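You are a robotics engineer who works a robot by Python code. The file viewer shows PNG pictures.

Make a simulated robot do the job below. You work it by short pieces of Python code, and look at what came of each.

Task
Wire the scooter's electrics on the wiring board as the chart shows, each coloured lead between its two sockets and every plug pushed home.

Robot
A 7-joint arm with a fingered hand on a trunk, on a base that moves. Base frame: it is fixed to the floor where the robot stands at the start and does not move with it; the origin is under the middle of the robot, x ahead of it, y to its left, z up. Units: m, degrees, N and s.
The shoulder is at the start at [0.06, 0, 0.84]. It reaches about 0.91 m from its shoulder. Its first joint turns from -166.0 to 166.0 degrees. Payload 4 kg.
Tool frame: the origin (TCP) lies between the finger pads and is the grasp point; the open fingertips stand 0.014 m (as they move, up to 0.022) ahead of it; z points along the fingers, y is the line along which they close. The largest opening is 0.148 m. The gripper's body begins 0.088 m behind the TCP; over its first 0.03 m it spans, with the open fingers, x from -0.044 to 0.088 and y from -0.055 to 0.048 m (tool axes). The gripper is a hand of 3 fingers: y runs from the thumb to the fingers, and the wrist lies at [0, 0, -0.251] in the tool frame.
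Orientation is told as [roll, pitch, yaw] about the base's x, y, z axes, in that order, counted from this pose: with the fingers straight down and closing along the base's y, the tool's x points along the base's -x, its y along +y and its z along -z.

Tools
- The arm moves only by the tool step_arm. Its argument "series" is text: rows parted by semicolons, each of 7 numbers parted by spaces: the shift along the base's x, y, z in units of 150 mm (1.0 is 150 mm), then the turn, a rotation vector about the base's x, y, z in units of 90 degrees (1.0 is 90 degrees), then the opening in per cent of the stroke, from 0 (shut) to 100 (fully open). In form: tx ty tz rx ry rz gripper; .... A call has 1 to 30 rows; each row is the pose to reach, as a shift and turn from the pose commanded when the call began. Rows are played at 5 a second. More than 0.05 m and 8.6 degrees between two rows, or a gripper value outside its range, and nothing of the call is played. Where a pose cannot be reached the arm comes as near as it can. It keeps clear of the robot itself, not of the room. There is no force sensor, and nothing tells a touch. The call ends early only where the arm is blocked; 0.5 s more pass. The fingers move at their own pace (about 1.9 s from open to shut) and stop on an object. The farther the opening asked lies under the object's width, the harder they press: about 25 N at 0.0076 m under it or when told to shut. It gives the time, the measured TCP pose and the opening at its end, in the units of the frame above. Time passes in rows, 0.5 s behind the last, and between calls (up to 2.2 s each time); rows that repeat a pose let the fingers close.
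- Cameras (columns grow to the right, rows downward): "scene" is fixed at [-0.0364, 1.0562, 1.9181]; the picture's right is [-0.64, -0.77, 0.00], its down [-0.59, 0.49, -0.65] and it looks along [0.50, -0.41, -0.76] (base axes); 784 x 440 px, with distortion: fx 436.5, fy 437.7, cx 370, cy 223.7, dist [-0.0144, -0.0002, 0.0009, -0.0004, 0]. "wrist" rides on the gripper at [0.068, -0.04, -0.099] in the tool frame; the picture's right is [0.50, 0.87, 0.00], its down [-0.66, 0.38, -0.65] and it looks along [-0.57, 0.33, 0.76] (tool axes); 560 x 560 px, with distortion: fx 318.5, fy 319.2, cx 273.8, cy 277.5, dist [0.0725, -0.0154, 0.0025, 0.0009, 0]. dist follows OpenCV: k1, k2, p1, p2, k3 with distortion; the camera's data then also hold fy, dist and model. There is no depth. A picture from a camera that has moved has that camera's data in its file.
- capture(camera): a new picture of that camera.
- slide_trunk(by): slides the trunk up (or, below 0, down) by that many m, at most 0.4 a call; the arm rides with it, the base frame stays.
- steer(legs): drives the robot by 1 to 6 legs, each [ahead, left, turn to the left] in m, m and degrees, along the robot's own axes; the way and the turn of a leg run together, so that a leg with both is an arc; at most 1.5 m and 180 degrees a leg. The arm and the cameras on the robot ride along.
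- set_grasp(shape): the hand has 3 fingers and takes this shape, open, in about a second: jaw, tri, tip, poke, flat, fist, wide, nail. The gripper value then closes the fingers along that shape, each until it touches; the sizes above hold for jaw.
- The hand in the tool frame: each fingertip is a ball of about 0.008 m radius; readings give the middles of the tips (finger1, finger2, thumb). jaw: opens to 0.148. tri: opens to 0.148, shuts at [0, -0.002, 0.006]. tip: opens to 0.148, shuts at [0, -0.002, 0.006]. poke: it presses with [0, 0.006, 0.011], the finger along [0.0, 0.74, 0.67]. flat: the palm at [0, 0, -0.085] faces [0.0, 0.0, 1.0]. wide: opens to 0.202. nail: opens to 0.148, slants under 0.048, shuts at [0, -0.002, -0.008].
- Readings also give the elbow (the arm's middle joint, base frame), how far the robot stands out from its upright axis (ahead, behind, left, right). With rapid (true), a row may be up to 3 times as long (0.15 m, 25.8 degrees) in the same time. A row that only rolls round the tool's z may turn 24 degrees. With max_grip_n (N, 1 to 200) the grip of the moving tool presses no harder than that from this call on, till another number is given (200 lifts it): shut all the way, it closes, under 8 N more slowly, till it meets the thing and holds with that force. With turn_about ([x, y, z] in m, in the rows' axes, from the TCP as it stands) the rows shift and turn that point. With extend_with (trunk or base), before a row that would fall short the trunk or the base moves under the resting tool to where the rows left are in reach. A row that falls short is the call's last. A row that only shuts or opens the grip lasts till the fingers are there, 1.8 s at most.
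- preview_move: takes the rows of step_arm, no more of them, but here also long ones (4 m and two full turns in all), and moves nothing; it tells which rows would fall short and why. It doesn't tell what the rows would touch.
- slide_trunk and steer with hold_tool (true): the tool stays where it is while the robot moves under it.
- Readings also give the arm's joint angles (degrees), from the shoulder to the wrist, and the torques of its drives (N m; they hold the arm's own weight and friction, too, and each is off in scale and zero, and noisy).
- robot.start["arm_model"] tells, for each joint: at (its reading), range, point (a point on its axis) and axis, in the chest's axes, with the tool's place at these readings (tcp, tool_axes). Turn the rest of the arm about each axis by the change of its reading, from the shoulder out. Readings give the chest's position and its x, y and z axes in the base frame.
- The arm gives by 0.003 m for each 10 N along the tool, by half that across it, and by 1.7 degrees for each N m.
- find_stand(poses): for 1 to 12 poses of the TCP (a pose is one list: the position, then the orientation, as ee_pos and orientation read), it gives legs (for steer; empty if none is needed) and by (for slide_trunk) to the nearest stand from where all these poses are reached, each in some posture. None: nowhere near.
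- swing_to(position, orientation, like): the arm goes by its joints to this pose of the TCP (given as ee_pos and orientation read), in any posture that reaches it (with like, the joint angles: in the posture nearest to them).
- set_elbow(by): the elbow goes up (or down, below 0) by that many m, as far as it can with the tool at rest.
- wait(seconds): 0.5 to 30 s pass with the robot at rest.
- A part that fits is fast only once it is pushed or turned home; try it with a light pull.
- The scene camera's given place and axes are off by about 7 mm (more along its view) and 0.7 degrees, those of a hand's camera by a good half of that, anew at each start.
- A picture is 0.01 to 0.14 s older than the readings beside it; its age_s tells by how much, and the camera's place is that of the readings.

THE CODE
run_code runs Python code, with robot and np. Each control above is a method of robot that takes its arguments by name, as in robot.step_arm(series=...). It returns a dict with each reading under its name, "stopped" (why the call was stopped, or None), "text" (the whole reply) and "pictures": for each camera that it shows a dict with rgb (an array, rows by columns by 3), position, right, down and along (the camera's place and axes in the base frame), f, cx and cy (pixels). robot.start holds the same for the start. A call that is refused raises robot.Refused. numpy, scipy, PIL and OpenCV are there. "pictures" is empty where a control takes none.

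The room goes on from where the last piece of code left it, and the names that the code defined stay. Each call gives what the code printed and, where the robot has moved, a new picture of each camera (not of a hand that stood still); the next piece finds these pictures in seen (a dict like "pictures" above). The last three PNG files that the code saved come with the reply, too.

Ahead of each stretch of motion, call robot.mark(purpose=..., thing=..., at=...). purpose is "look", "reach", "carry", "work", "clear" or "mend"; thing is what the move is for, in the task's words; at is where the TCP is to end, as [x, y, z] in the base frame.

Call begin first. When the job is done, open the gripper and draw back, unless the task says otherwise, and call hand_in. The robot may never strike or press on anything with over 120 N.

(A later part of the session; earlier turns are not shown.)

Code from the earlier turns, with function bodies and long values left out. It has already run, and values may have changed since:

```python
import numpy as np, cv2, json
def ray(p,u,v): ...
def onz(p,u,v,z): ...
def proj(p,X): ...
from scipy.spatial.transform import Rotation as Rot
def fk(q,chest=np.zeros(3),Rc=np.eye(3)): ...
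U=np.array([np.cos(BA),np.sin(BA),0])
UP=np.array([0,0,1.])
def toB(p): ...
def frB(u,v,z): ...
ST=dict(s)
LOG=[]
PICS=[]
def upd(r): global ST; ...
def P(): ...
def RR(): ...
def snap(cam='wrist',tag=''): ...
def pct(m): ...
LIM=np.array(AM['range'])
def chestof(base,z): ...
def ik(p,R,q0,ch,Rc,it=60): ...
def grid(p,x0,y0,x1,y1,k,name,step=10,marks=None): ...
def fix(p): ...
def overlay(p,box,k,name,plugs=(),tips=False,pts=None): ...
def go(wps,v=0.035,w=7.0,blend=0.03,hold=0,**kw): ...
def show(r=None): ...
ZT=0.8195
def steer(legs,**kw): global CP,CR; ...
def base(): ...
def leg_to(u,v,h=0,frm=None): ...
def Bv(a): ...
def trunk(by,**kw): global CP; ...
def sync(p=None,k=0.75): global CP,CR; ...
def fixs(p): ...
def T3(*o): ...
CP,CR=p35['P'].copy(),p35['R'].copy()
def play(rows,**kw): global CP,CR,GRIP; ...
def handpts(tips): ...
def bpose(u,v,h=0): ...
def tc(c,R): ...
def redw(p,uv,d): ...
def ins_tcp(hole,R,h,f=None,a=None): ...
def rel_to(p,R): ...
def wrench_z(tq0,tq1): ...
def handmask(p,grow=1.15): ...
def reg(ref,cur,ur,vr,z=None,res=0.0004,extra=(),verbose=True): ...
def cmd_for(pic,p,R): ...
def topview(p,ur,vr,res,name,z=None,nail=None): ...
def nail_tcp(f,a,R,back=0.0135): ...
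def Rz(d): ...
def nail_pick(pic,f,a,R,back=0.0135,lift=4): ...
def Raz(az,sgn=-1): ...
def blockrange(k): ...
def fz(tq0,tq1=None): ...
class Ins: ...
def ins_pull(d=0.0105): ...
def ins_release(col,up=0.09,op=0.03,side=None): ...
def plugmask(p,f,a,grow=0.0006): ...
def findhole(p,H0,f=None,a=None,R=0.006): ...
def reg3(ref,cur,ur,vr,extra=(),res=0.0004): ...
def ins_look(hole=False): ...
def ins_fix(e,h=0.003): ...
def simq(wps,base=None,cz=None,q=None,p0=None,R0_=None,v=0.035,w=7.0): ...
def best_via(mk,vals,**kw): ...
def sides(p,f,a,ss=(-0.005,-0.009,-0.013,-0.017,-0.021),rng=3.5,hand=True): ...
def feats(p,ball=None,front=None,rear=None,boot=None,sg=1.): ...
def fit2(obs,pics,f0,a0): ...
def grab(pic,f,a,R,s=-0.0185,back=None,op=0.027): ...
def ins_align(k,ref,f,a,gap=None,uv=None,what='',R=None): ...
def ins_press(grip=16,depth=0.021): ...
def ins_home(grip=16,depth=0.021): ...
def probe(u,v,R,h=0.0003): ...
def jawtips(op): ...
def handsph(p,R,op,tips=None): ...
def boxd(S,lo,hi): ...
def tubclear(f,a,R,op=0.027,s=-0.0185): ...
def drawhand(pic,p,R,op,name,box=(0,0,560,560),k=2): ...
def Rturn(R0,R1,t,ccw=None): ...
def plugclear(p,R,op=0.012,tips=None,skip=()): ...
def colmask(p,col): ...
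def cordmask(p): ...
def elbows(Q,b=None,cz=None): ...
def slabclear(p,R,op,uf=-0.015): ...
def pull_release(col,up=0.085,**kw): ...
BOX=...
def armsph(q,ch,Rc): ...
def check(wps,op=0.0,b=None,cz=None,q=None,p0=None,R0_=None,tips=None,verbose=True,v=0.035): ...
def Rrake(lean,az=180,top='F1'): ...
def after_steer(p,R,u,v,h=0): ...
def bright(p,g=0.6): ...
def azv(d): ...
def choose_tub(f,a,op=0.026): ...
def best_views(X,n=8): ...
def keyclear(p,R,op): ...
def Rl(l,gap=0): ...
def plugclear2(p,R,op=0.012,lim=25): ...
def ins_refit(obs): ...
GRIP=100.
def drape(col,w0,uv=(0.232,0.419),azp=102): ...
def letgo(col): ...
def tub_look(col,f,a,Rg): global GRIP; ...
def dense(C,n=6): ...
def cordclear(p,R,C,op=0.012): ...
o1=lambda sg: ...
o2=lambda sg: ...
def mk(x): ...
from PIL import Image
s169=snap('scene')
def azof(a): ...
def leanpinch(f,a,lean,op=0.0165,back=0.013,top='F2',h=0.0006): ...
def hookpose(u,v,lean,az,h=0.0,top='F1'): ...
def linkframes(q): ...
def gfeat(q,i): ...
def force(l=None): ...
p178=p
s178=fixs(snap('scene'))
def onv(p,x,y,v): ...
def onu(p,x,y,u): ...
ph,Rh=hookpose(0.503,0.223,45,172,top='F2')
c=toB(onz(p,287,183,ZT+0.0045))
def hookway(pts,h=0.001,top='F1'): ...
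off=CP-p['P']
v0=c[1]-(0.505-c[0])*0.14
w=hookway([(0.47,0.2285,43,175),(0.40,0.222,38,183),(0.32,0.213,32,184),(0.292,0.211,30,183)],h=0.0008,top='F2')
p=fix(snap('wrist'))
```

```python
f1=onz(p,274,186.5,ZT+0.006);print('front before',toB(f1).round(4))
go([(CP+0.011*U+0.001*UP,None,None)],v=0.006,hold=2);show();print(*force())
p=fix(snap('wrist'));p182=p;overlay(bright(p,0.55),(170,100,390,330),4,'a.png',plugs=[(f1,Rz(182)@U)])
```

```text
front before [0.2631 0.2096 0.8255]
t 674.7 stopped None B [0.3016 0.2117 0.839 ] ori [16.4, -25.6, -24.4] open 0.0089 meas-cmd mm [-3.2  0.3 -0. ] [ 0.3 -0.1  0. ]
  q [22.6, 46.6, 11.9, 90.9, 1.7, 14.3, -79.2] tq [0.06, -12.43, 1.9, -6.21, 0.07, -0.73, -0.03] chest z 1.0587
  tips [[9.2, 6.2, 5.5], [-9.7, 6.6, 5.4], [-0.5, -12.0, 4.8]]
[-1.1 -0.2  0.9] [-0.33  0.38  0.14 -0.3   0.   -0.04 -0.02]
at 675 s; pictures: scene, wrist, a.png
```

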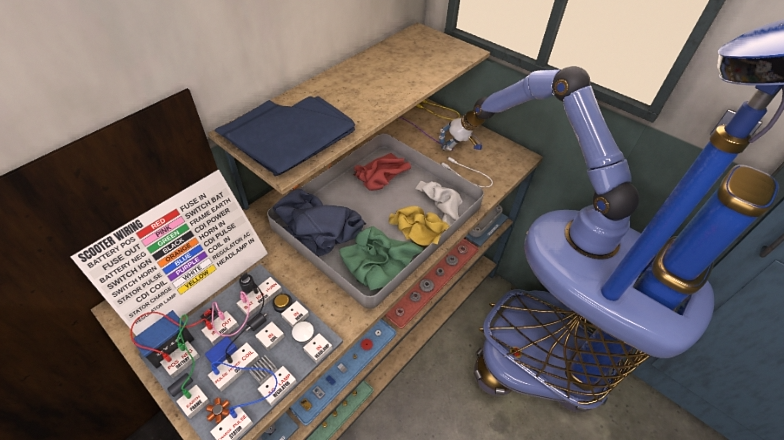

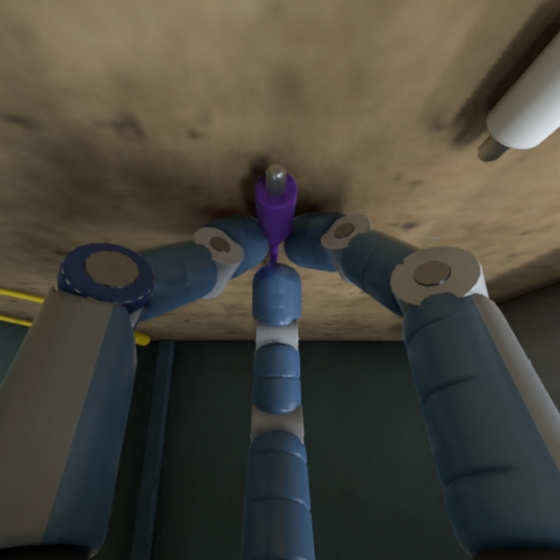

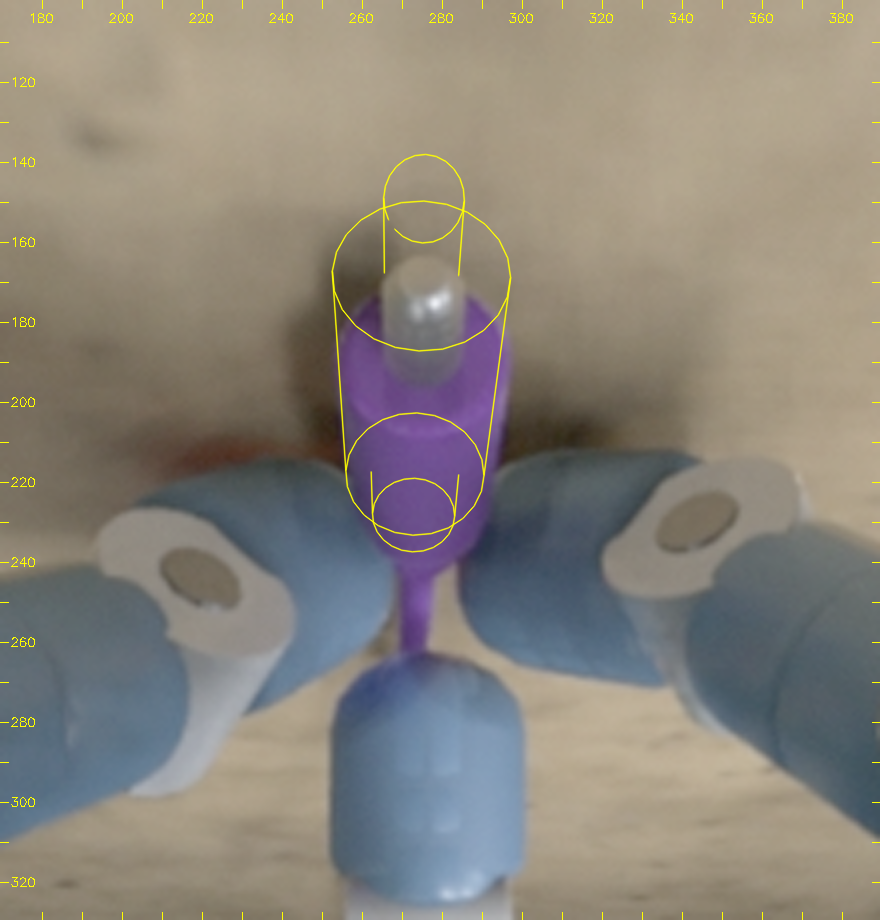

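```python
go([(CP-0.0165*U-0.001*UP,None,None)],v=0.008,hold=1);print(*force())
pa=fix(snap('wrist'))
play([(CP+0.002*UP+0.001*U,CR,GRIP),(CP+0.004*UP+0.002*U,CR,GRIP),(CP+0.0055*UP+0.004*U,CR,GRIP),(CP+0.0055*UP+0.007*U,CR,GRIP),(CP+0.0055*UP+0.008*U,CR,GRIP)]);show();print(*force())
p=fix(snap('wrist'));p183=p
f1=onz(pa,274,186.5,ZT+0.006);print(toB(f1).round(4))
overlay(bright(pa,0.55),(190,100,370,300),4,'b.png',plugs=[(f1,Rz(182)@U)])
overlay(bright(p,0.55),(190,100,370,300),4,'a.png',plugs=[(f1,Rz(182)@U)])
```

```text
[ 0.7 -0.1  1. ] [-0.31  0.81 -0.32  0.27 -0.03  0.42 -0.01]
t 677.7 stopped None B [0.2962 0.2111 0.8455] ori [16.5, -25.7, -24.4] open 0.0072 meas-cmd mm [-0.1 -0.   2. ] [ 0.3 -0.2  0.1]
  q [23.4, 44.9, 12.4, 93.1, 1.5, 13.8, -79.2] tq [0.13, -12.63, 1.68, -5.91, 0.07, -0.59, 0.02] chest z 1.0587
  tips [[10.9, 5.8, 6.2], [-9.7, 6.6, 5.4], [-0.1, -12.2, 6.6]]
[ 0.3 -0.2 -0.2] [-0.26 -0.05 -0.1  -0.04  0.    0.1   0.03]
[0.2568 0.2079 0.8255]
at 678 s; pictures: scene, wrist, b.png, a.png
```

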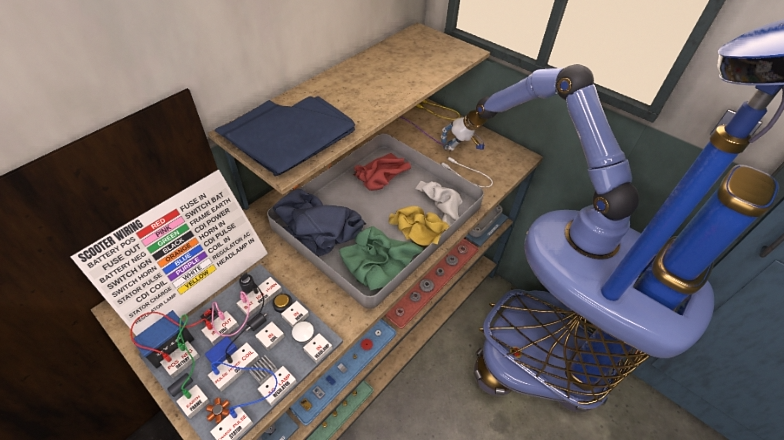

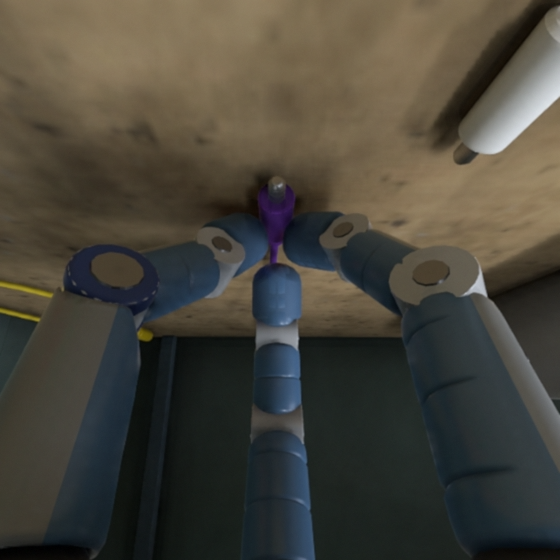

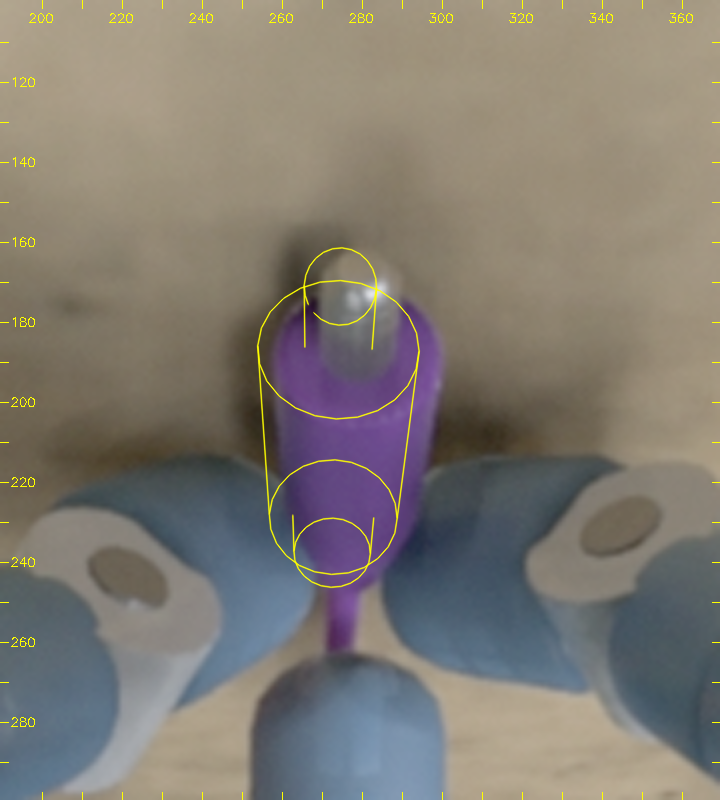

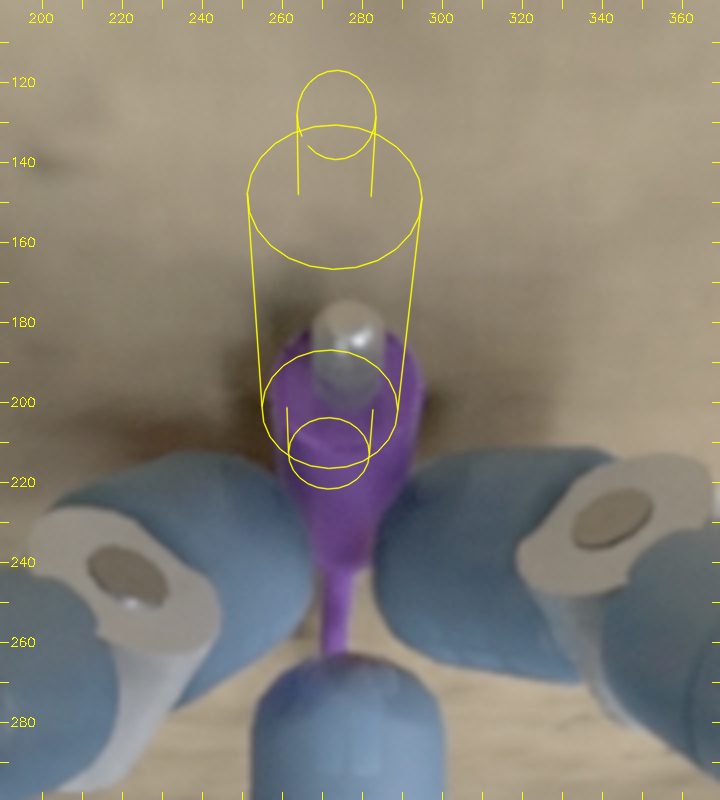

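```python
def onv(p,x,y,v):
    o,d=ray(p,x,y);ob=toB(o);db=Bv(d);return ob+db*(v-ob[1])/db[1]
cands=[]
pts={'FR':frB(0.31,0.0,1.11),'FL':frB(0.31,0.957,1.11),'FM':frB(0.31,0.5,1.11),'BR':frB(0.6,0.05,1.11),'BL':frB(0.6,0.95,1.11)}
for i,q in enumerate(PICS):
    if q['cam']!='wrist': continue
    vis=[]
    for k_,X in pts.items():
        d=X-np.array(q['position']);z=d@np.array(q['along'])
        if z>0.05:
            x=d@np.array(q['right'])/z;y=d@np.array(q['down'])/z
            if abs(x)<0.8 and abs(y)<0.8: vis.append((k_,int(274+318*x),int(277+318*y)))
    if vis: cands.append(i);print(i,toB(q['position']).round(2),vis)
```

```text
11 [-0.04  0.31  1.28] [('FR', 239, 279), ('BR', 340, 235)]
18 [-0.01  0.18  1.19] [('FR', 160, 353), ('BR', 242, 428)]
20 [-0.02  0.27  1.31] [('FR', 227, 249), ('BR', 335, 211)]
42 [-0.01  0.34  1.26] [('FR', 363, 414), ('BR', 518, 401)]
44 [-0.01  0.34  1.26] [('FR', 363, 414), ('BR', 518, 401)]
45 [0.07 1.18 1.38] [('FR', 174, 493), ('FL', 331, 281), ('FM', 223, 426), ('BR', 265, 480), ('BL', 471, 312)]
110 [-0.1   1.38  0.98] [('BL', 490, 508)]
119 [0.13 1.47 1.04] [('BL', 342, 510)]
148 [-0.1   1.42  1.03] [('BL', 462, 506)]
186 [0.19 1.47 1.03] [('FR', 520, 431)]
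240 [0.23 1.34 0.98] [('BR', 331, 496)]
242 [0.23 1.34 0.96] [('BR', 337, 522)]
243 [0.23 1.34 0.96] [('BR', 339, 523)]
244 [0.23 1.34 0.95] [('BR', 340, 525)]
245 [0.23 1.34 0.95] [('BR', 340, 527)]
246 [0.19 1.36 1.03] [('BR', 334, 497)]
277 [0.02 1.18 1.08] [('FR', 390, 494), ('FM', 456, 476), ('BR', 480, 457)]
at 678 s; pictures: none, as the robot has not moved
```

```python
ims=[bright(PICS[i],0.7)['rgb'] for i in (11,18,20,42,45,277)]
Image.fromarray(np.vstack([np.hstack(ims[:3]),np.hstack(ims[3:])])).save('a.png')
s=fixs(s169);grid(bright(s,0.8),195,110,315,230,8,'b.png')
```

```text
at 678 s; pictures: a.png, b.png
```

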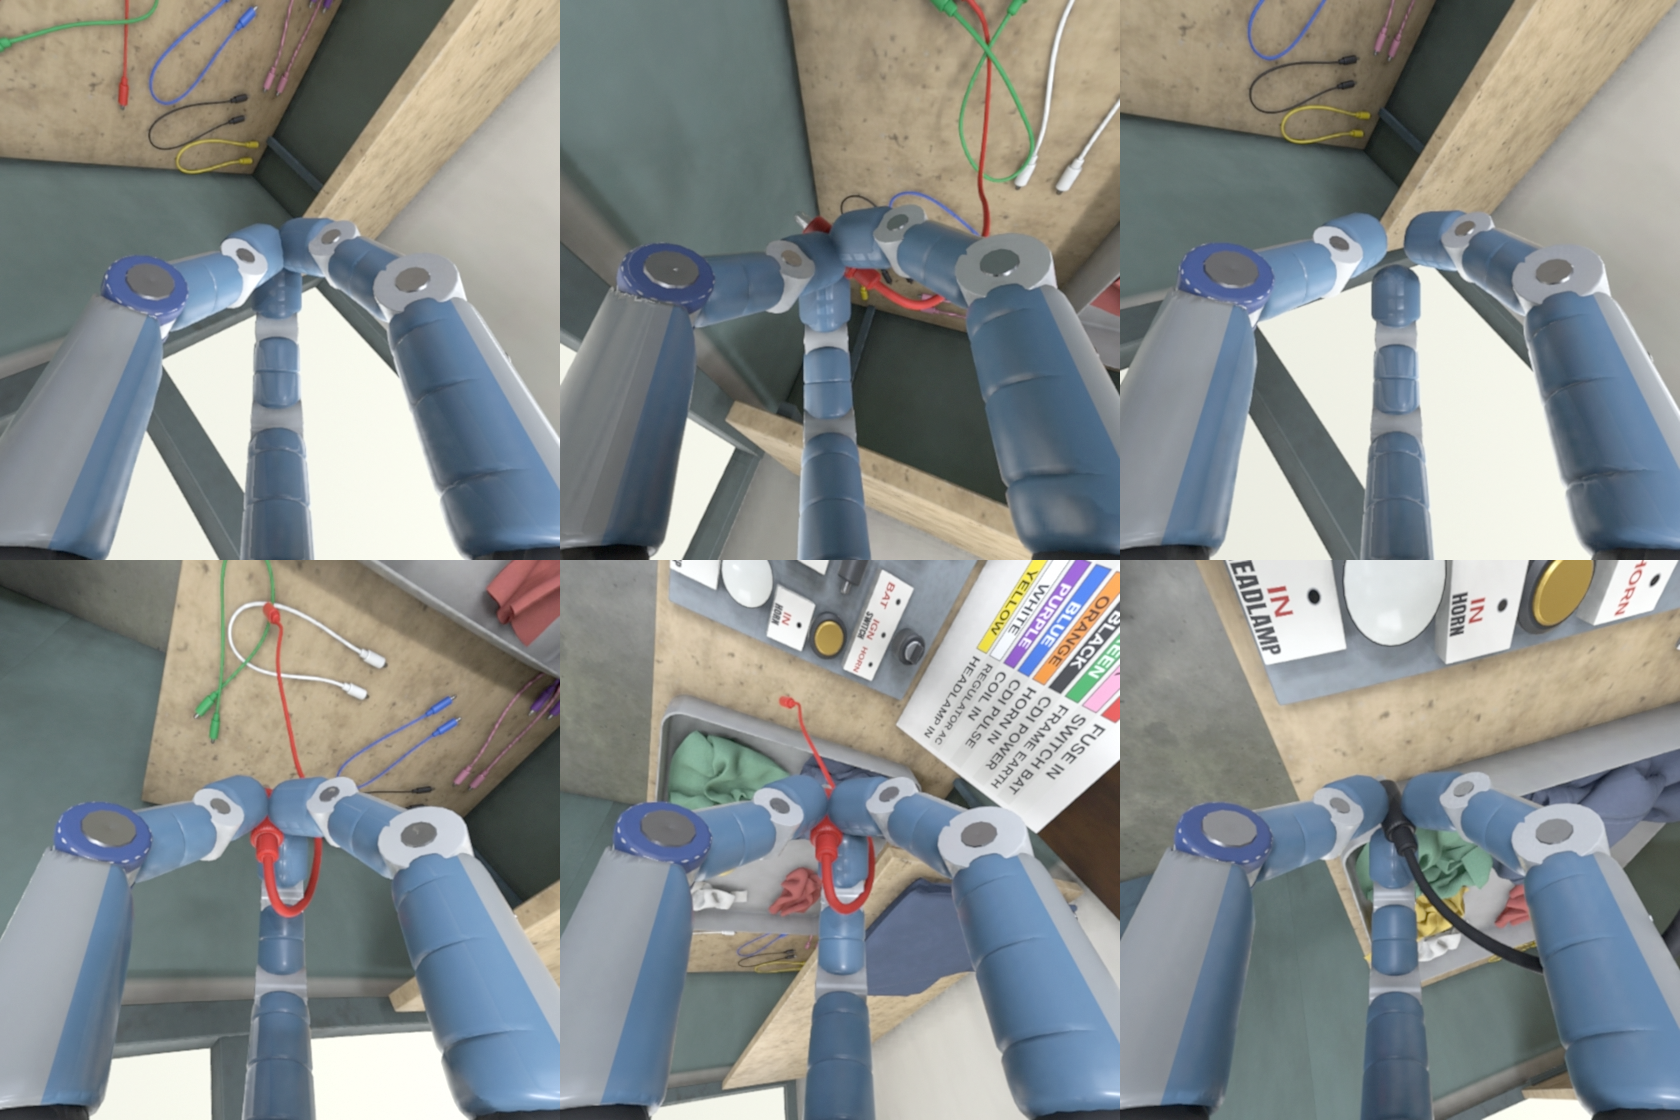

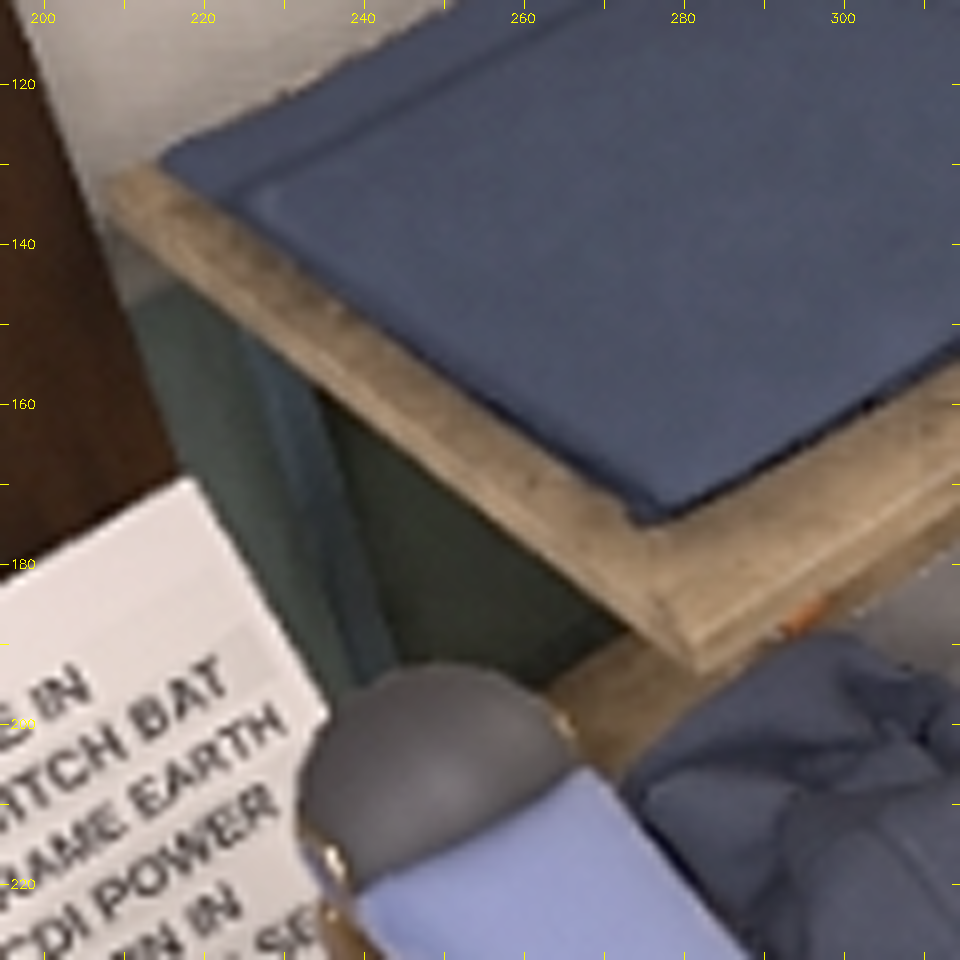

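```python
def FX(i):
    try: return fix(PICS[i])
    except Exception as e: print('nofix',i,e);return PICS[i]
a=grid(bright(PICS[18],0.7),150,385,210,445,8,None,step=5);b=grid(bright(PICS[42],0.7),370,410,430,470,8,None,step=5);c=grid(bright(PICS[45],0.7),145,485,205,545,8,None,step=5)
Image.fromarray(np.hstack([a,b,c])).save('a.png')
print('upper',T3((FX(18),166,421),(FX(42),395,450),(FX(45),163,527),(s,489.5,51.5)))
print('lower',T3((FX(18),172,402),(FX(42),388,434),(s,488.5,55.7)))
print('upper wrist only',T3((FX(18),166,421),(FX(42),395,450),(FX(45),163,527)))
```

```text
upper (array([0.285 , 0.0513, 1.1577]), 3.9)
lower (array([0.2841, 0.0504, 1.1435]), 1.8)
upper wrist only (array([0.2853, 0.0516, 1.1574]), 3.5)
at 678 s; pictures: a.png
```

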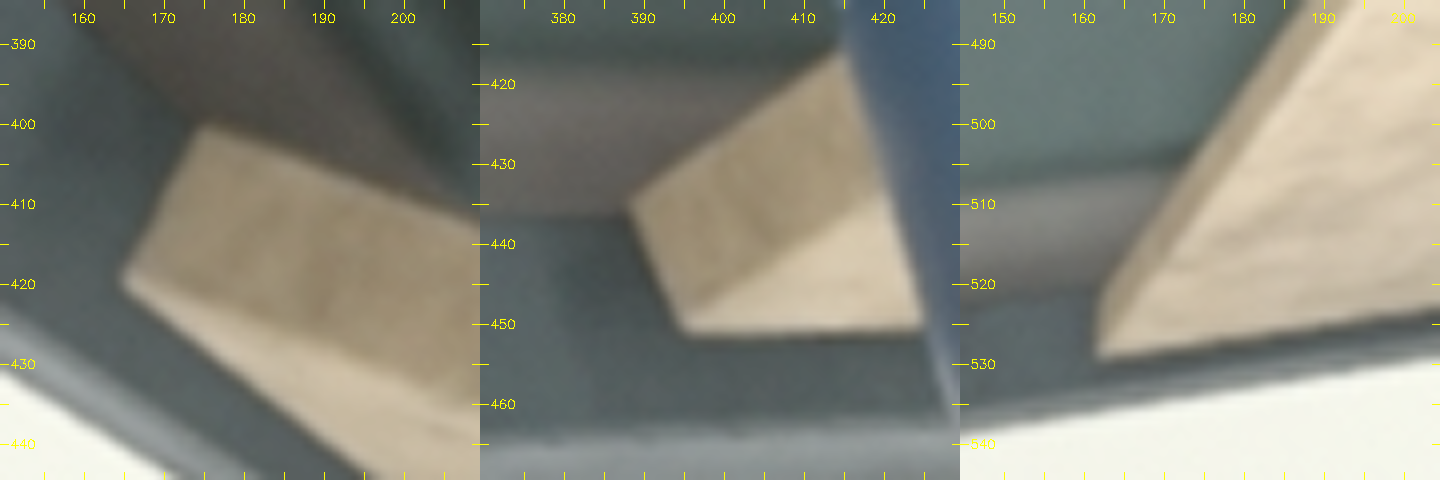

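```python
print('upper',T3((FX(18),164.7,420),(FX(42),395.3,450.5),(FX(45),162,529),(s,489.5,51.5)))
print('lower',T3((FX(18),174.7,400),(FX(42),388,434.7),(FX(45),161.8,521.5),(s,488.5,55.7)))
for q in [(489.5,51.5),(282,189),(417.5,22),(207,133)]: print(toB(onz(s,*q,1.16)).round(3))
print(toB(onz(s,282,193.5,1.14)).round(3))
print(LIM,ST['trunk travel left (down, up)'])
# arm thickness in the scene picture of the upright hand
l=[x for x in LOG if x.get('time_s')==664.7][-1];ch,Rc=chestof(l['robot x, y, heading'],l['chest position'][2]);x,Rx,pts,axs=fk(np.array(l['joint angles']),ch,Rc)
im=grid(bright(s178,0.8),445,50,625,220,6,None)
for c,r in [(pts[5],0.03),(pts[5],0.04),(pts[3],0.045),(pts[3],0.055),((pts[5]*2+pts[3])/3,0.035)]:
    q=proj(s178,c)[0];d=(c-np.array(s178['position']))@np.array(s178['along']);cv2.circle(im,(int((q[0]-445+.5)*6),int((q[1]-50+.5)*6)),int(6*437*r/d),(255,255,0),1)
Image.fromarray(im).save('a.png');print(np.array([toB(c) for c in pts]).round(3))
```

```text
upper (array([0.2837, 0.0515, 1.1589]), 1.2)
lower (array([0.2828, 0.0517, 1.143 ]), 1.5)
[0.283 0.053 1.16 ]
[0.275 0.978 1.16 ]
[0.607 0.055 1.16 ]
[0.601 0.984 1.16 ]
[0.28  0.978 1.14 ]
[[-164.  164.]
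 [ -84.  118.]
 [-147.  147.]
 [   2.  147.]
 [-164.  164.]
 [-115.  115.]
 [-172.  172.]] [-0.494, 0.096]
[[-0.327  0.314  0.897]
 [-0.327  0.314  1.059]
 [-0.258  0.288  1.128]
 [-0.07   0.23   1.262]
 [ 0.037  0.213  1.245]
 [ 0.231  0.197  1.143]
 [ 0.231  0.197  1.073]]
at 678 s; pictures: a.png
```

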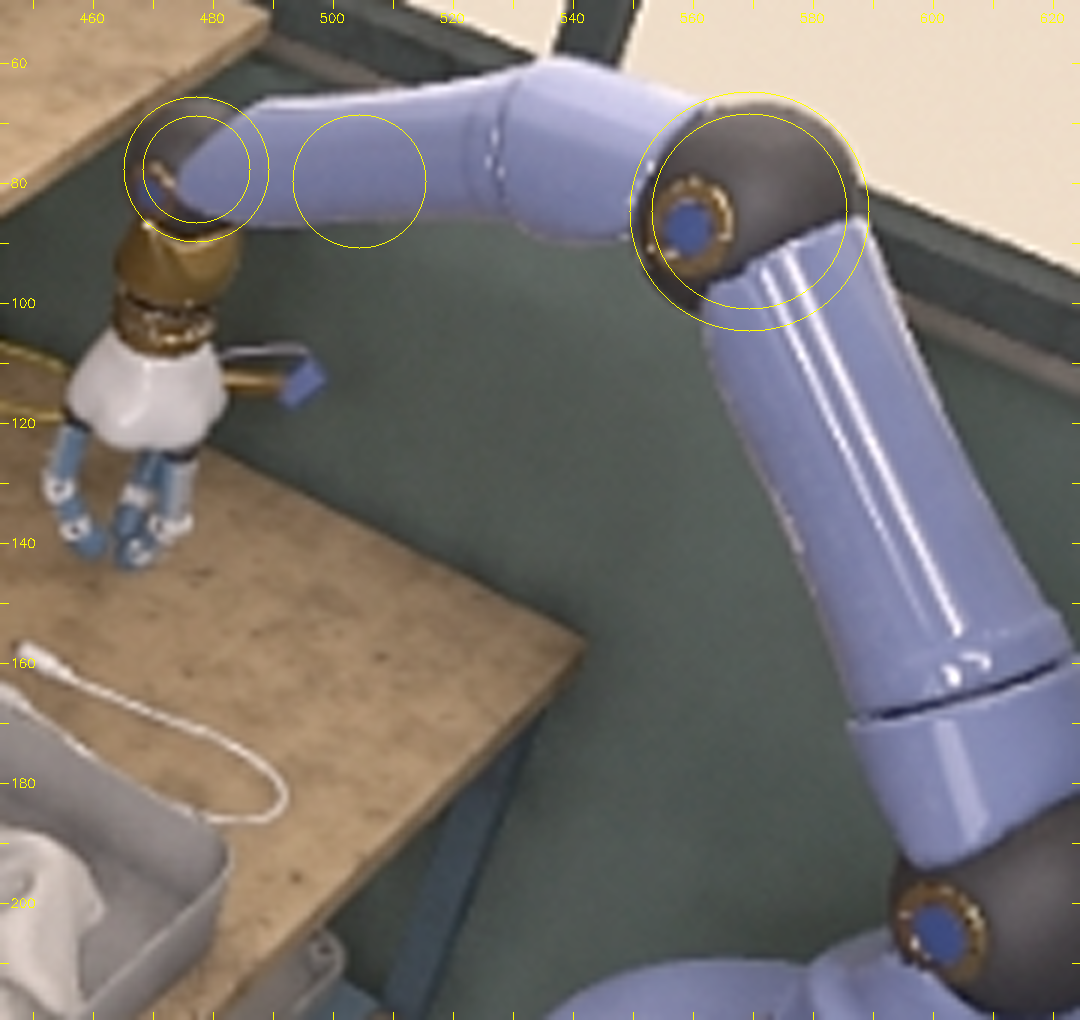

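```python
BOX['shelf']=((0.277,0.05,1.14),(0.61,0.985,1.162));BOX['wallR']=((-1,-0.1,0),(1,-0.02,2));BOX['wallB']=((0.63,-1,0),(0.7,2,2))
def armsph(q,ch,Rc):
    x,Rx,pts,axs=fk(q,ch,Rc);o=[]
    for a_,b_,r0,r1 in ((pts[1],pts[3],0.06,0.055),(pts[3],pts[4],0.055,0.048),(pts[4],pts[5],0.042,0.036)):
        for t in np.linspace(0,1,7): o.append(np.r_[toB(a_+(b_-a_)*t),r0+(r1-r0)*t,4])
    return np.array(o)
def handsph(p,R,op,tips=None):
    hp=handpts(jawtips(op) if tips is None else tips);o=[]
    for i in range(3):
        ch=hp[4*i:4*i+4]
        for (c0,r0),(c1,r1) in zip(ch[:-1],ch[1:]):
            for t in np.linspace(0,1,6): o.append(np.r_[toB(p+R@(c0+(c1-c0)*t)),r0+(r1-r0)*t,i])
    for c,r in hp[12:]+[(np.array([0,0,-0.16]),0.033),(np.array([0,0,-0.205]),0.038),(np.array([0,0,-0.251]),0.039)]: o.append(np.r_[toB(p+R@c),r,3])
    return np.array(o)
print(ST['stands out'],base())
print(sorted(set(str(l.get('stands out')) for l in LOG))[:12])
print([(l['time_s'],l['stopped']) for l in LOG if l.get('stopped')])
s183=fixs(snap('scene'))
Image.fromarray(bright(s183,0.7)['rgb'][170:440,330:730]).resize((1400,945),Image.BICUBIC).save('a.png')
```

```text
[0.709, 0.317, 0.323, 0.324] [-0.3873  0.3118  1.9   ]
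['None', '[0.352, 0.305, 0.321, 0.317]', '[0.38, 0.33, 0.323, 0.32]', '[0.381, 0.326, 0.32, 0.301]', '[0.387, 0.331, 0.32, 0.304]', '[0.388, 0.338, 0.32, 0.307]', '[0.404, 0.318, 0.32, 0.288]', '[0.404, 0.32, 0.32, 0.315]', '[0.406, 0.332, 0.32, 0.305]', '[0.406, 0.351, 0.32, 0.301]', '[0.418, 0.305, 0.321, 0.317]', '[0.435, 0.308, 0.32, 0.297]']
[]
at 678 s; pictures: a.png
```

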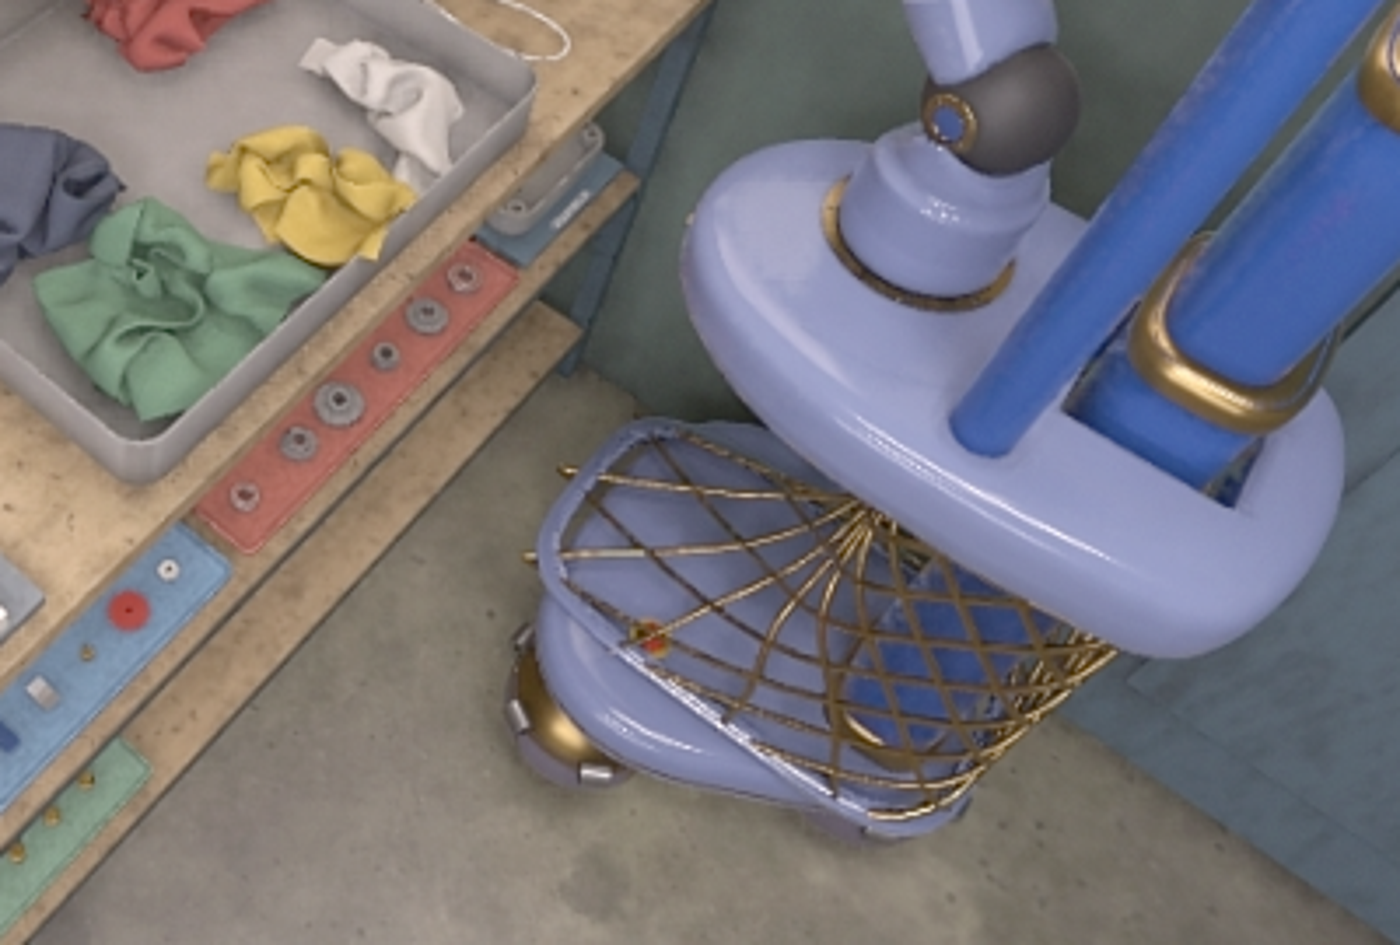

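```python
s=s183;b=base()
def inbase(x): d=toB(x)[:2]-b[:2];c,s_=np.cos(np.radians(b[2])),np.sin(np.radians(b[2]));return np.round([c*d[0]+s_*d[1],-s_*d[0]+c*d[1],x[2]],3)
def px(a,b_): return (330+(a+.5)/3.5-.5,170+(b_+.5)/3.5-.5)
for nm,q,zs in [('wheel front',(510,650),(0.05,0.1,0.15)),('wheel front2',(515,715),(0.05,0.1,0.15)),('wheel left',(600,785),(0.03,0.06,0.1)),('pinL',(527,556),(0.25,0.3,0.35,0.4,0.45)),('pinR',(560,468),(0.25,0.3,0.35,0.4,0.45)),('rimL',(545,570),(0.3,0.35,0.4)),('rimR',(650,422),(0.3,0.35,0.4)),('chest nose',(688,220),(0.78,0.81,0.84,0.87))]:
    print(nm,[inbase(onz(s,*px(*q),z)).tolist() for z in zs])
print(robot.start['text'][:1500])
# lower shelves' front corners
for nm,q in [('mid shelf corner',(638,183)),('low shelf corner',(581,332))]:
    print(nm,[onv(s,*px(*q),v).round(3).tolist() for v in (0.03,0.05,0.07)])
print('leg foot',toB(onz(s,*px(565,377),0)))
```

```text
wheel front [[0.208, 0.139, 0.05], [0.203, 0.164, 0.1], [0.198, 0.189, 0.15]]
wheel front2 [[0.157, 0.207, 0.05], [0.153, 0.23, 0.1], [0.149, 0.253, 0.15]]
wheel left [[0.032, 0.203, 0.03], [0.032, 0.216, 0.06], [0.031, 0.235, 0.1]]
pinL [[0.237, 0.125, 0.25], [0.23, 0.153, 0.3], [0.223, 0.182, 0.35], [0.217, 0.21, 0.4], [0.21, 0.238, 0.45]]
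pinR [[0.271, -0.004, 0.25], [0.263, 0.028, 0.3], [0.256, 0.06, 0.35], [0.248, 0.092, 0.4], [0.24, 0.124, 0.45]]
rimL [[0.205, 0.155, 0.3], [0.199, 0.183, 0.35], [0.193, 0.211, 0.4]]
rimR [[0.215, -0.103, 0.3], [0.208, -0.067, 0.35], [0.202, -0.03, 0.4]]
chest nose [[0.242, 0.017, 0.78], [0.236, 0.044, 0.81], [0.23, 0.072, 0.84], [0.224, 0.1, 0.87]]
time_s: 0.0
ee_pos: [0.2695, -0.1794, 1.0174]
orientation: [0.0, 0.0, 0.0]
opening: 0.1479
shape: jaw
fingertips: [[0.0713, 0.0414, 0.0059], [-0.0709, 0.041, 0.0072], [0.0, -0.082, 0.0056]]
joint angles: [-3.9, -15.6, -32.5, 92.3, -8.4, 100.8, -119.2]
joint torques: [0.23, -1.8, 1.65, -6.56, 0.03, 0.01, -0.01]
elbow: [0.0011, -0.0231, 1.1704]
trunk travel left (down, up): [-0.275, 0.315]
robot x, y, heading: [-0.0012, -0.0031, -0.1]
stands out: [0.352, 0.285, 0.32, 0.271]
chest position: [0.0009, 0.0004, 0.8397]
chest axes: [[1.0, 0.0, 0.0], [0.0, 1.0, 0.0], [0.0, 0.0, 1.0]]
mid shelf corner [[0.007, 0.03, 0.454], [0.001, 0.05, 0.476], [-0.005, 0.07, 0.498]]
low shelf corner [[0.008, 0.03, 0.126], [0.002, 0.05, 0.153], [-0.004, 0.07, 0.18]]
leg foot [0.0095 0.0216 0.    ]
at 678 s; pictures: none, as the robot has not moved
```

```python
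def Rnail(az,lean,laz=180):
    """nail pinch across a plug pointing to az, the wrist leaning toward laz"""
    return Rot.from_rotvec(np.cross(UP,Rz(laz)@U)*np.radians(lean)).as_matrix()@Raz(az,+1)
print(Bv(Rnail(180,10)[:,2]))
bb=bpose(-0.278,0.315,0)
for cz in (1.0,0.96,0.92):
  for lean in (8,10,12):
    ch,Rc=chestof(bb,cz);R=Rnail(178,lean,175);t=frB(0.4645,0.235,ZT+0.002)
    q,e,pts=ik(t,R,[5,60,0,30,0,80,-80],ch,Rc)
    print(cz,lean,q.round(0),round(e,4),end=' ')
    w=[(frB(0.40,0.23,ZT+0.001),Rnail(180,0),None),(frB(0.385,0.23,0.84),Rnail(180,4),None),(frB(0.36,0.23,0.885),Rnail(150,28),None),(frB(0.36,0.23,0.97),Rnail(110,45),None),(frB(0.30,0.23,1.02),Rnail(105,45),None),(frB(0.2,0.23,1.06),Rnail(105,35),None)]
    check(w,0.012,b=bb,cz=cz,q=q,p0=t,R0_=R)
```

```text
[ 0.1736 -0.     -0.9848]
1.0 8 [  7.  69.   2.  31.  -1.  72. -94.] 0.0001 rows 22 ik err 0.0002 q end [ 19. -11.   1. 121.  17.  38. -42.] travel 399 max|q| [ 19.  69.   7. 121.  36.  72.  97.] min q4 31.0 
  clear mm {'shelf': (-29, 4, 4), 'bench': (-10, 0, 0)}
1.0 10 [  7.  65.   2.  39.  -1.  66. -94.] 0.0001 rows 22 ik err 0.0002 q end [ 19. -11.   2. 121.  17.  38. -43.] travel 385 max|q| [ 19.  65.   8. 121.  36.  68.  97.] min q4 39.0 
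  clear mm {'shelf': (-29, 4, 4), 'bench': (-10, 0, 0)}
1.0 12 [  8.  62.   2.  45.  -2.  61. -94.] 0.0002 rows 22 ik err 0.0002 q end [ 19. -11.   2. 121.  17.  38. -43.] travel 377 max|q| [ 19.  62.   8. 121.  35.  66.  97.] min q4 45.0 
  clear mm {'shelf': (-29, 4, 4), 'bench': (-10, 0, 0)}
0.96 8 [  7.  69.   2.  23.  -1.  80. -94.] 0.0001 rows 22 ik err 0.0002 q end [ 13. -13.  -4. 114.  12.  45. -38.] travel 388 max|q| [ 13.  69.   4. 115.  29.  80.  97.] min q4 23.0 
  clear mm {'shelf': (-22, 4, 4), 'bench': (-10, 0, 0)}
0.96 10 [  7.  64.   2.  34.  -1.  72. -94.] 0.0 rows 22 ik err 0.0002 q end [ 13. -13.  -4. 114.  12.  45. -38.] travel 367 max|q| [ 13.  64.   4. 115.  29.  74.  97.] min q4 34.0 
  clear mm {'shelf': (-22, 4, 4), 'bench': (-10, 0, 0)}
0.96 12 [  7.  60.   2.  41.  -1.  67. -94.] 0.0 rows 22 ik err 0.0002 q end [ 13. -13.  -4. 114.  12.  45. -38.] travel 357 max|q| [ 13.  60.   4. 115.  29.  72.  97.] min q4 41.0 
  clear mm {'shelf': (-22, 4, 4), 'bench': (-10, 0, 0)}
0.92 8 [  7.  73.   2.   8.  -1.  90. -95.] 0.0043 rows 22 ik err 0.0006 q end [ 10. -13.  -6. 108.  10.  52. -35.] travel 398 max|q| [ 11.  73.   6. 108.  23.  90.  97.] min q4 8.0 
  clear mm {'shelf': (-15, 4, 4), 'bench': (-10, 0, 0)}
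0.92 10 [  7.  65.   2.  25.  -1.  80. -94.] 0.0001 rows 22 ik err 0.0001 q end [ 10. -13.  -6. 108.  10.  52. -35.] travel 364 max|q| [ 11.  65.   6. 108.  23.  80.  97.] min q4 25.0 
  clear mm {'shelf': (-15, 4, 4), 'bench': (-10, 0, 0)}
0.92 12 [  7.  60.   2.  35.  -1.  73. -94.] 0.0002 rows 22 ik err 0.0001 q end [ 10. -13.  -6. 108.  10.  52. -35.] travel 350 max|q| [ 11.  60.   6. 108.  23.  78.  97.] min q4 35.0 
  clear mm {'shelf': (-15, 4, 4), 'bench': (-10, 0, 0)}
at 678 s; pictures: none, as the robot has not moved
```

```python
def posecheck(t,R,bb,cz,q0=[5,60,0,30,0,80,-80],op=0.012):
    ch,Rc=chestof(bb,cz);q,e,pts=ik(t,R,q0,ch,Rc,it=150)
    S=np.r_[handsph(t,R,op),armsph(q,ch,Rc)];d=boxd(S,*BOX['shelf']);return q.round(0),round(e,4),round(d.min()*1e3),int(S[d.argmin(),4])
for ub in (-0.275,-0.285):
 bb=bpose(ub,0.315,0)
 for cz in (0.98,0.94,0.90,0.86):
  for lean in (8,10,12,14):
    print(ub,cz,lean,*posecheck(frB(0.4645,0.235,ZT+0.002),Rnail(178,lean,175),bb,cz),'| upright',*posecheck(frB(0.4645-0.251*np.sin(np.radians(lean)),0.235,ZT+0.0003),Rnail(178,0,175),bb,cz)[1:])
```

```text
-0.275 0.98 8 [  7.  67.   2.  31.  -1.  74. -94.] 0.0001 10 4 | upright 0.0001 10 4
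-0.275 0.98 10 [  7.  63.   2.  39.  -1.  68. -94.] 0.0 1 4 | upright 0.0 0 4
-0.275 0.98 12 [  8.  60.   2.  45.  -1.  63. -94.] 0.0001 -5 4 | upright 0.0001 -7 4
-0.275 0.98 14 [  8.  58.   2.  50.  -2.  58. -94.] 0.0 -7 4 | upright 0.0002 -10 4
-0.275 0.94 8 [  7.  68.   2.  22.  -1.  82. -95.] 0.0001 31 3 | upright 0.0001 30 3
-0.275 0.94 10 [  7.  62.   2.  33.  -1.  74. -94.] 0.0002 17 4 | upright 0.0 16 4
-0.275 0.94 12 [  8.  59.   2.  40.  -1.  69. -94.] 0.0 10 4 | upright 0.0 8 4
-0.275 0.94 14 [  8.  56.   2.  46.  -1.  64. -94.] 0.0 7 4 | upright 0.0 4 4
-0.275 0.9 8 [  7.  71.   2.   9.  -2.  92. -95.] 0.006 31 3 | upright 0.0062 30 3
-0.275 0.9 10 [  7.  65.   2.  21.  -1.  84. -95.] 0.0002 32 3 | upright 0.0001 30 3
-0.275 0.9 12 [  7.  59.   2.  33.  -1.  76. -94.] 0.0002 29 4 | upright 0.0 28 4
-0.275 0.9 14 [  8.  56.   2.  40.  -1.  70. -94.] 0.0 23 4 | upright 0.0 21 4
-0.275 0.86 8 [  7.  67.   2.  10.  -1.  94. -95.] 0.0147 31 3 | upright 0.0152 30 3
-0.275 0.86 10 [  7.  67.   2.  10.  -2.  92. -95.] 0.0081 32 3 | upright 0.0084 30 3
-0.275 0.86 12 [  7.  66.   2.  13.  -1.  90. -95.] 0.0007 34 3 | upright 0.0017 30 3
-0.275 0.86 14 [  7.  57.   2.  30.  -1.  79. -94.] 0.0 36 3 | upright 0.0 30 3
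-0.285 0.98 8 [  7.  76.   2.  13.  -1.  83. -95.] 0.0009 31 3 | upright 0.0011 30 3
-0.285 0.98 10 [  7.  68.   2.  30.  -1.  72. -94.] 0.0001 12 4 | upright 0.0001 11 4
-0.285 0.98 12 [  7.  64.   2.  38.  -1.  66. -94.] 0.0 4 4 | upright 0.0 2 4
-0.285 0.98 14 [  8.  61.   2.  44.  -1.  61. -94.] 0.0001 0 4 | upright 0.0001 -3 4
-0.285 0.94 8 [  7.  75.   2.   8.  -2.  88. -95.] 0.0066 31 3 | upright 0.0069 30 3
-0.285 0.94 10 [  7.  69.   2.  19.  -1.  81. -94.] 0.0001 32 3 | upright 0.0002 30 3
-0.285 0.94 12 [  7.  63.   2.  32.  -1.  73. -94.] 0.0 21 4 | upright 0.0 19 4
-0.285 0.94 14 [  7.  59.   2.  40.  -1.  67. -94.] 0.0 15 4 | upright 0.0 12 4
-0.285 0.9 8 [  7.  71.   2.  10.  -1.  90. -95.] 0.0134 31 3 | upright 0.0138 30 3
-0.285 0.9 10 [  7.  71.   2.  10.  -2.  89. -95.] 0.0068 32 3 | upright 0.0075 30 3
-0.285 0.9 12 [  7.  66.   2.  19.  -1.  83. -94.] 0.0001 34 3 | upright 0.0003 30 3
-0.285 0.9 14 [  7.  60.   2.  32.  -1.  74. -94.] 0.0 33 4 | upright 0.0 30 4
-0.285 0.86 8 [  7.  67.   2.  10.  -1.  93. -95.] 0.0218 31 3 | upright 0.0224 30 3
-0.285 0.86 10 [  7.  67.   2.  10.  -1.  91. -95.] 0.0152 32 3 | upright 0.0162 30 3
-0.285 0.86 12 [  7.  67.   2.  10.  -1.  90. -95.] 0.0087 34 3 | upright 0.0098 30 3
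-0.285 0.86 14 [  7.  66.   2.  13.  -1.  87. -95.] 0.0012 36 3 | upright 0.0028 30 3
at 678 s; pictures: none, as the robot has not moved
```

```python
robot.mark(purpose='mend',thing='purple lead (ease it back, stand nearer for a nail pick)',at=list(map(float,frB(0.405,0.215,0.843))))
play([(CP-0.002*UP,CR,GRIP)])
trunk(-0.138,hold_tool=True);show();print(*force())
p=fix(snap('wrist'));p184=p
```

```text
t 681.2 stopped None B [0.2951 0.2114 0.8434] ori [16.4, -25.7, -24.4] open 0.0074 meas-cmd mm [-1.2  0.2  1.9] [ 0.2 -0.1  0. ]
  q [22.9, 32.2, 11.9, 88.0, 3.3, 31.1, -77.9] tq [0.49, -11.24, 1.53, -6.71, 0.1, -0.78, -0.03] chest z 0.9228
  tips [[11.7, 6.4, 5.8], [-9.7, 6.6, 5.4], [-0.1, -12.2, 6.6]]
[-0.5 -0.1  0.6] [ 0.1   0.31  0.25  0.31  0.   -0.08 -0.02]
at 681 s; pictures: scene, wrist
```

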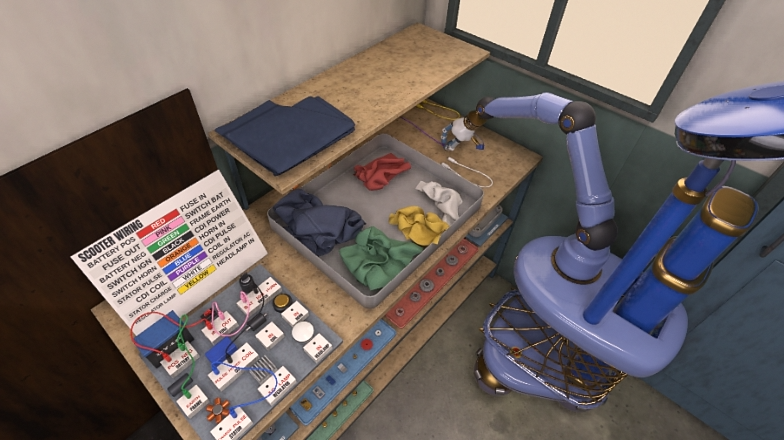

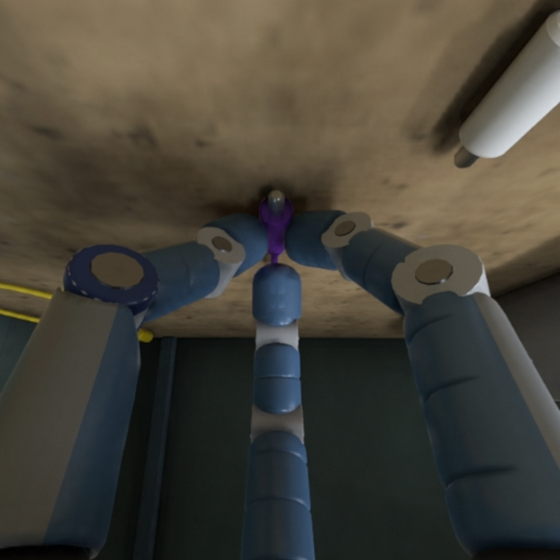

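```python
b0=base();L=leg_to(-0.278,0.318,b0[2]);print(b0,L)
steer([L]);print(base());show();print(*force(),ST['stands out'])
p=fix(snap('wrist'));p185=p
```

```text
[-0.3873  0.3118  1.9   ] [0.1094, 0.0026, 0.0]
[-0.2777  0.3194  2.2   ]
t 683.0 stopped None B [0.404  0.2201 0.8433] ori [16.4, -25.7, -24.2] open 0.0074 meas-cmd mm [-0.9  1.5  1.7] [ 0.2 -0.2 -0. ]
  q [23.0, 32.3, 11.9, 88.1, 3.3, 31.0, -77.9] tq [0.47, -11.18, 1.67, -6.91, 0.1, -0.76, -0.02] chest z 0.923
  tips [[11.7, 6.4, 5.8], [-9.7, 6.6, 5.4], [-0.1, -12.2, 6.6]]
[-0.6 -0.1  0.6] [ 0.08  0.38  0.39  0.1   0.   -0.07 -0.01] [0.709, 0.339, 0.322, 0.322]
at 683 s; pictures: scene, wrist
```

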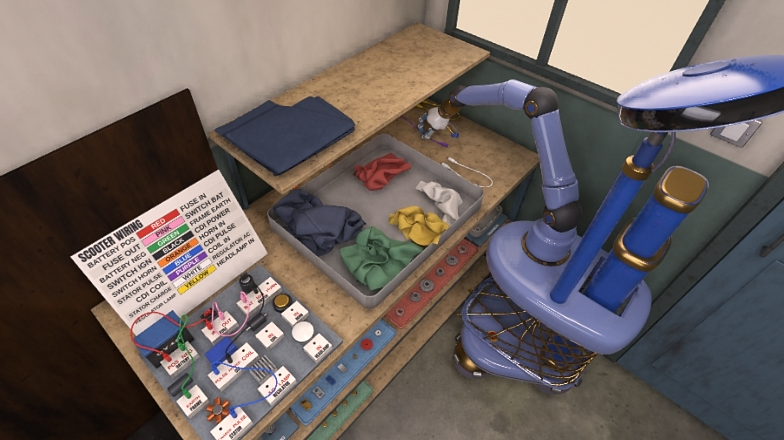

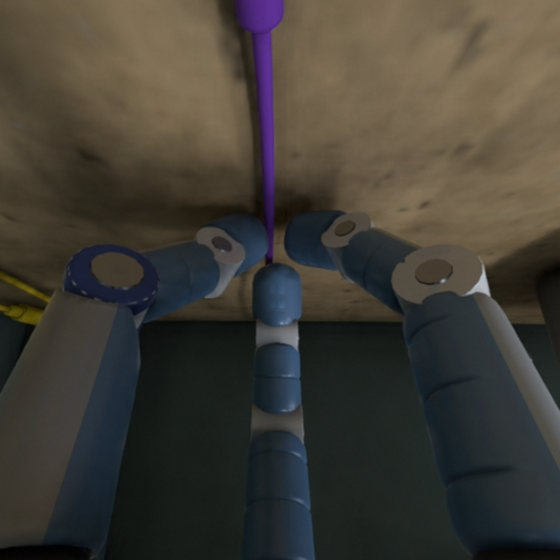

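```python
upd(robot.wait(seconds=1.5))
p=fix(snap('wrist'));p186=p
a=grid(bright(p185,0.6),210,0,330,280,3,None);b_=grid(bright(p186,0.6),210,0,330,280,3,None);Image.fromarray(np.hstack([a,b_])).save('a.png')
print(toB(onz(p185,261,22,ZT+0.006)).round(4))
s186=fixs(snap('scene'));topview(bright(s186,0.7),(0.2,0.58),(0.05,0.35),0.0005,'b.png')
```

```text
[0.333  0.2137 0.8255]
at 684 s; pictures: scene, wrist, a.png, b.png
```

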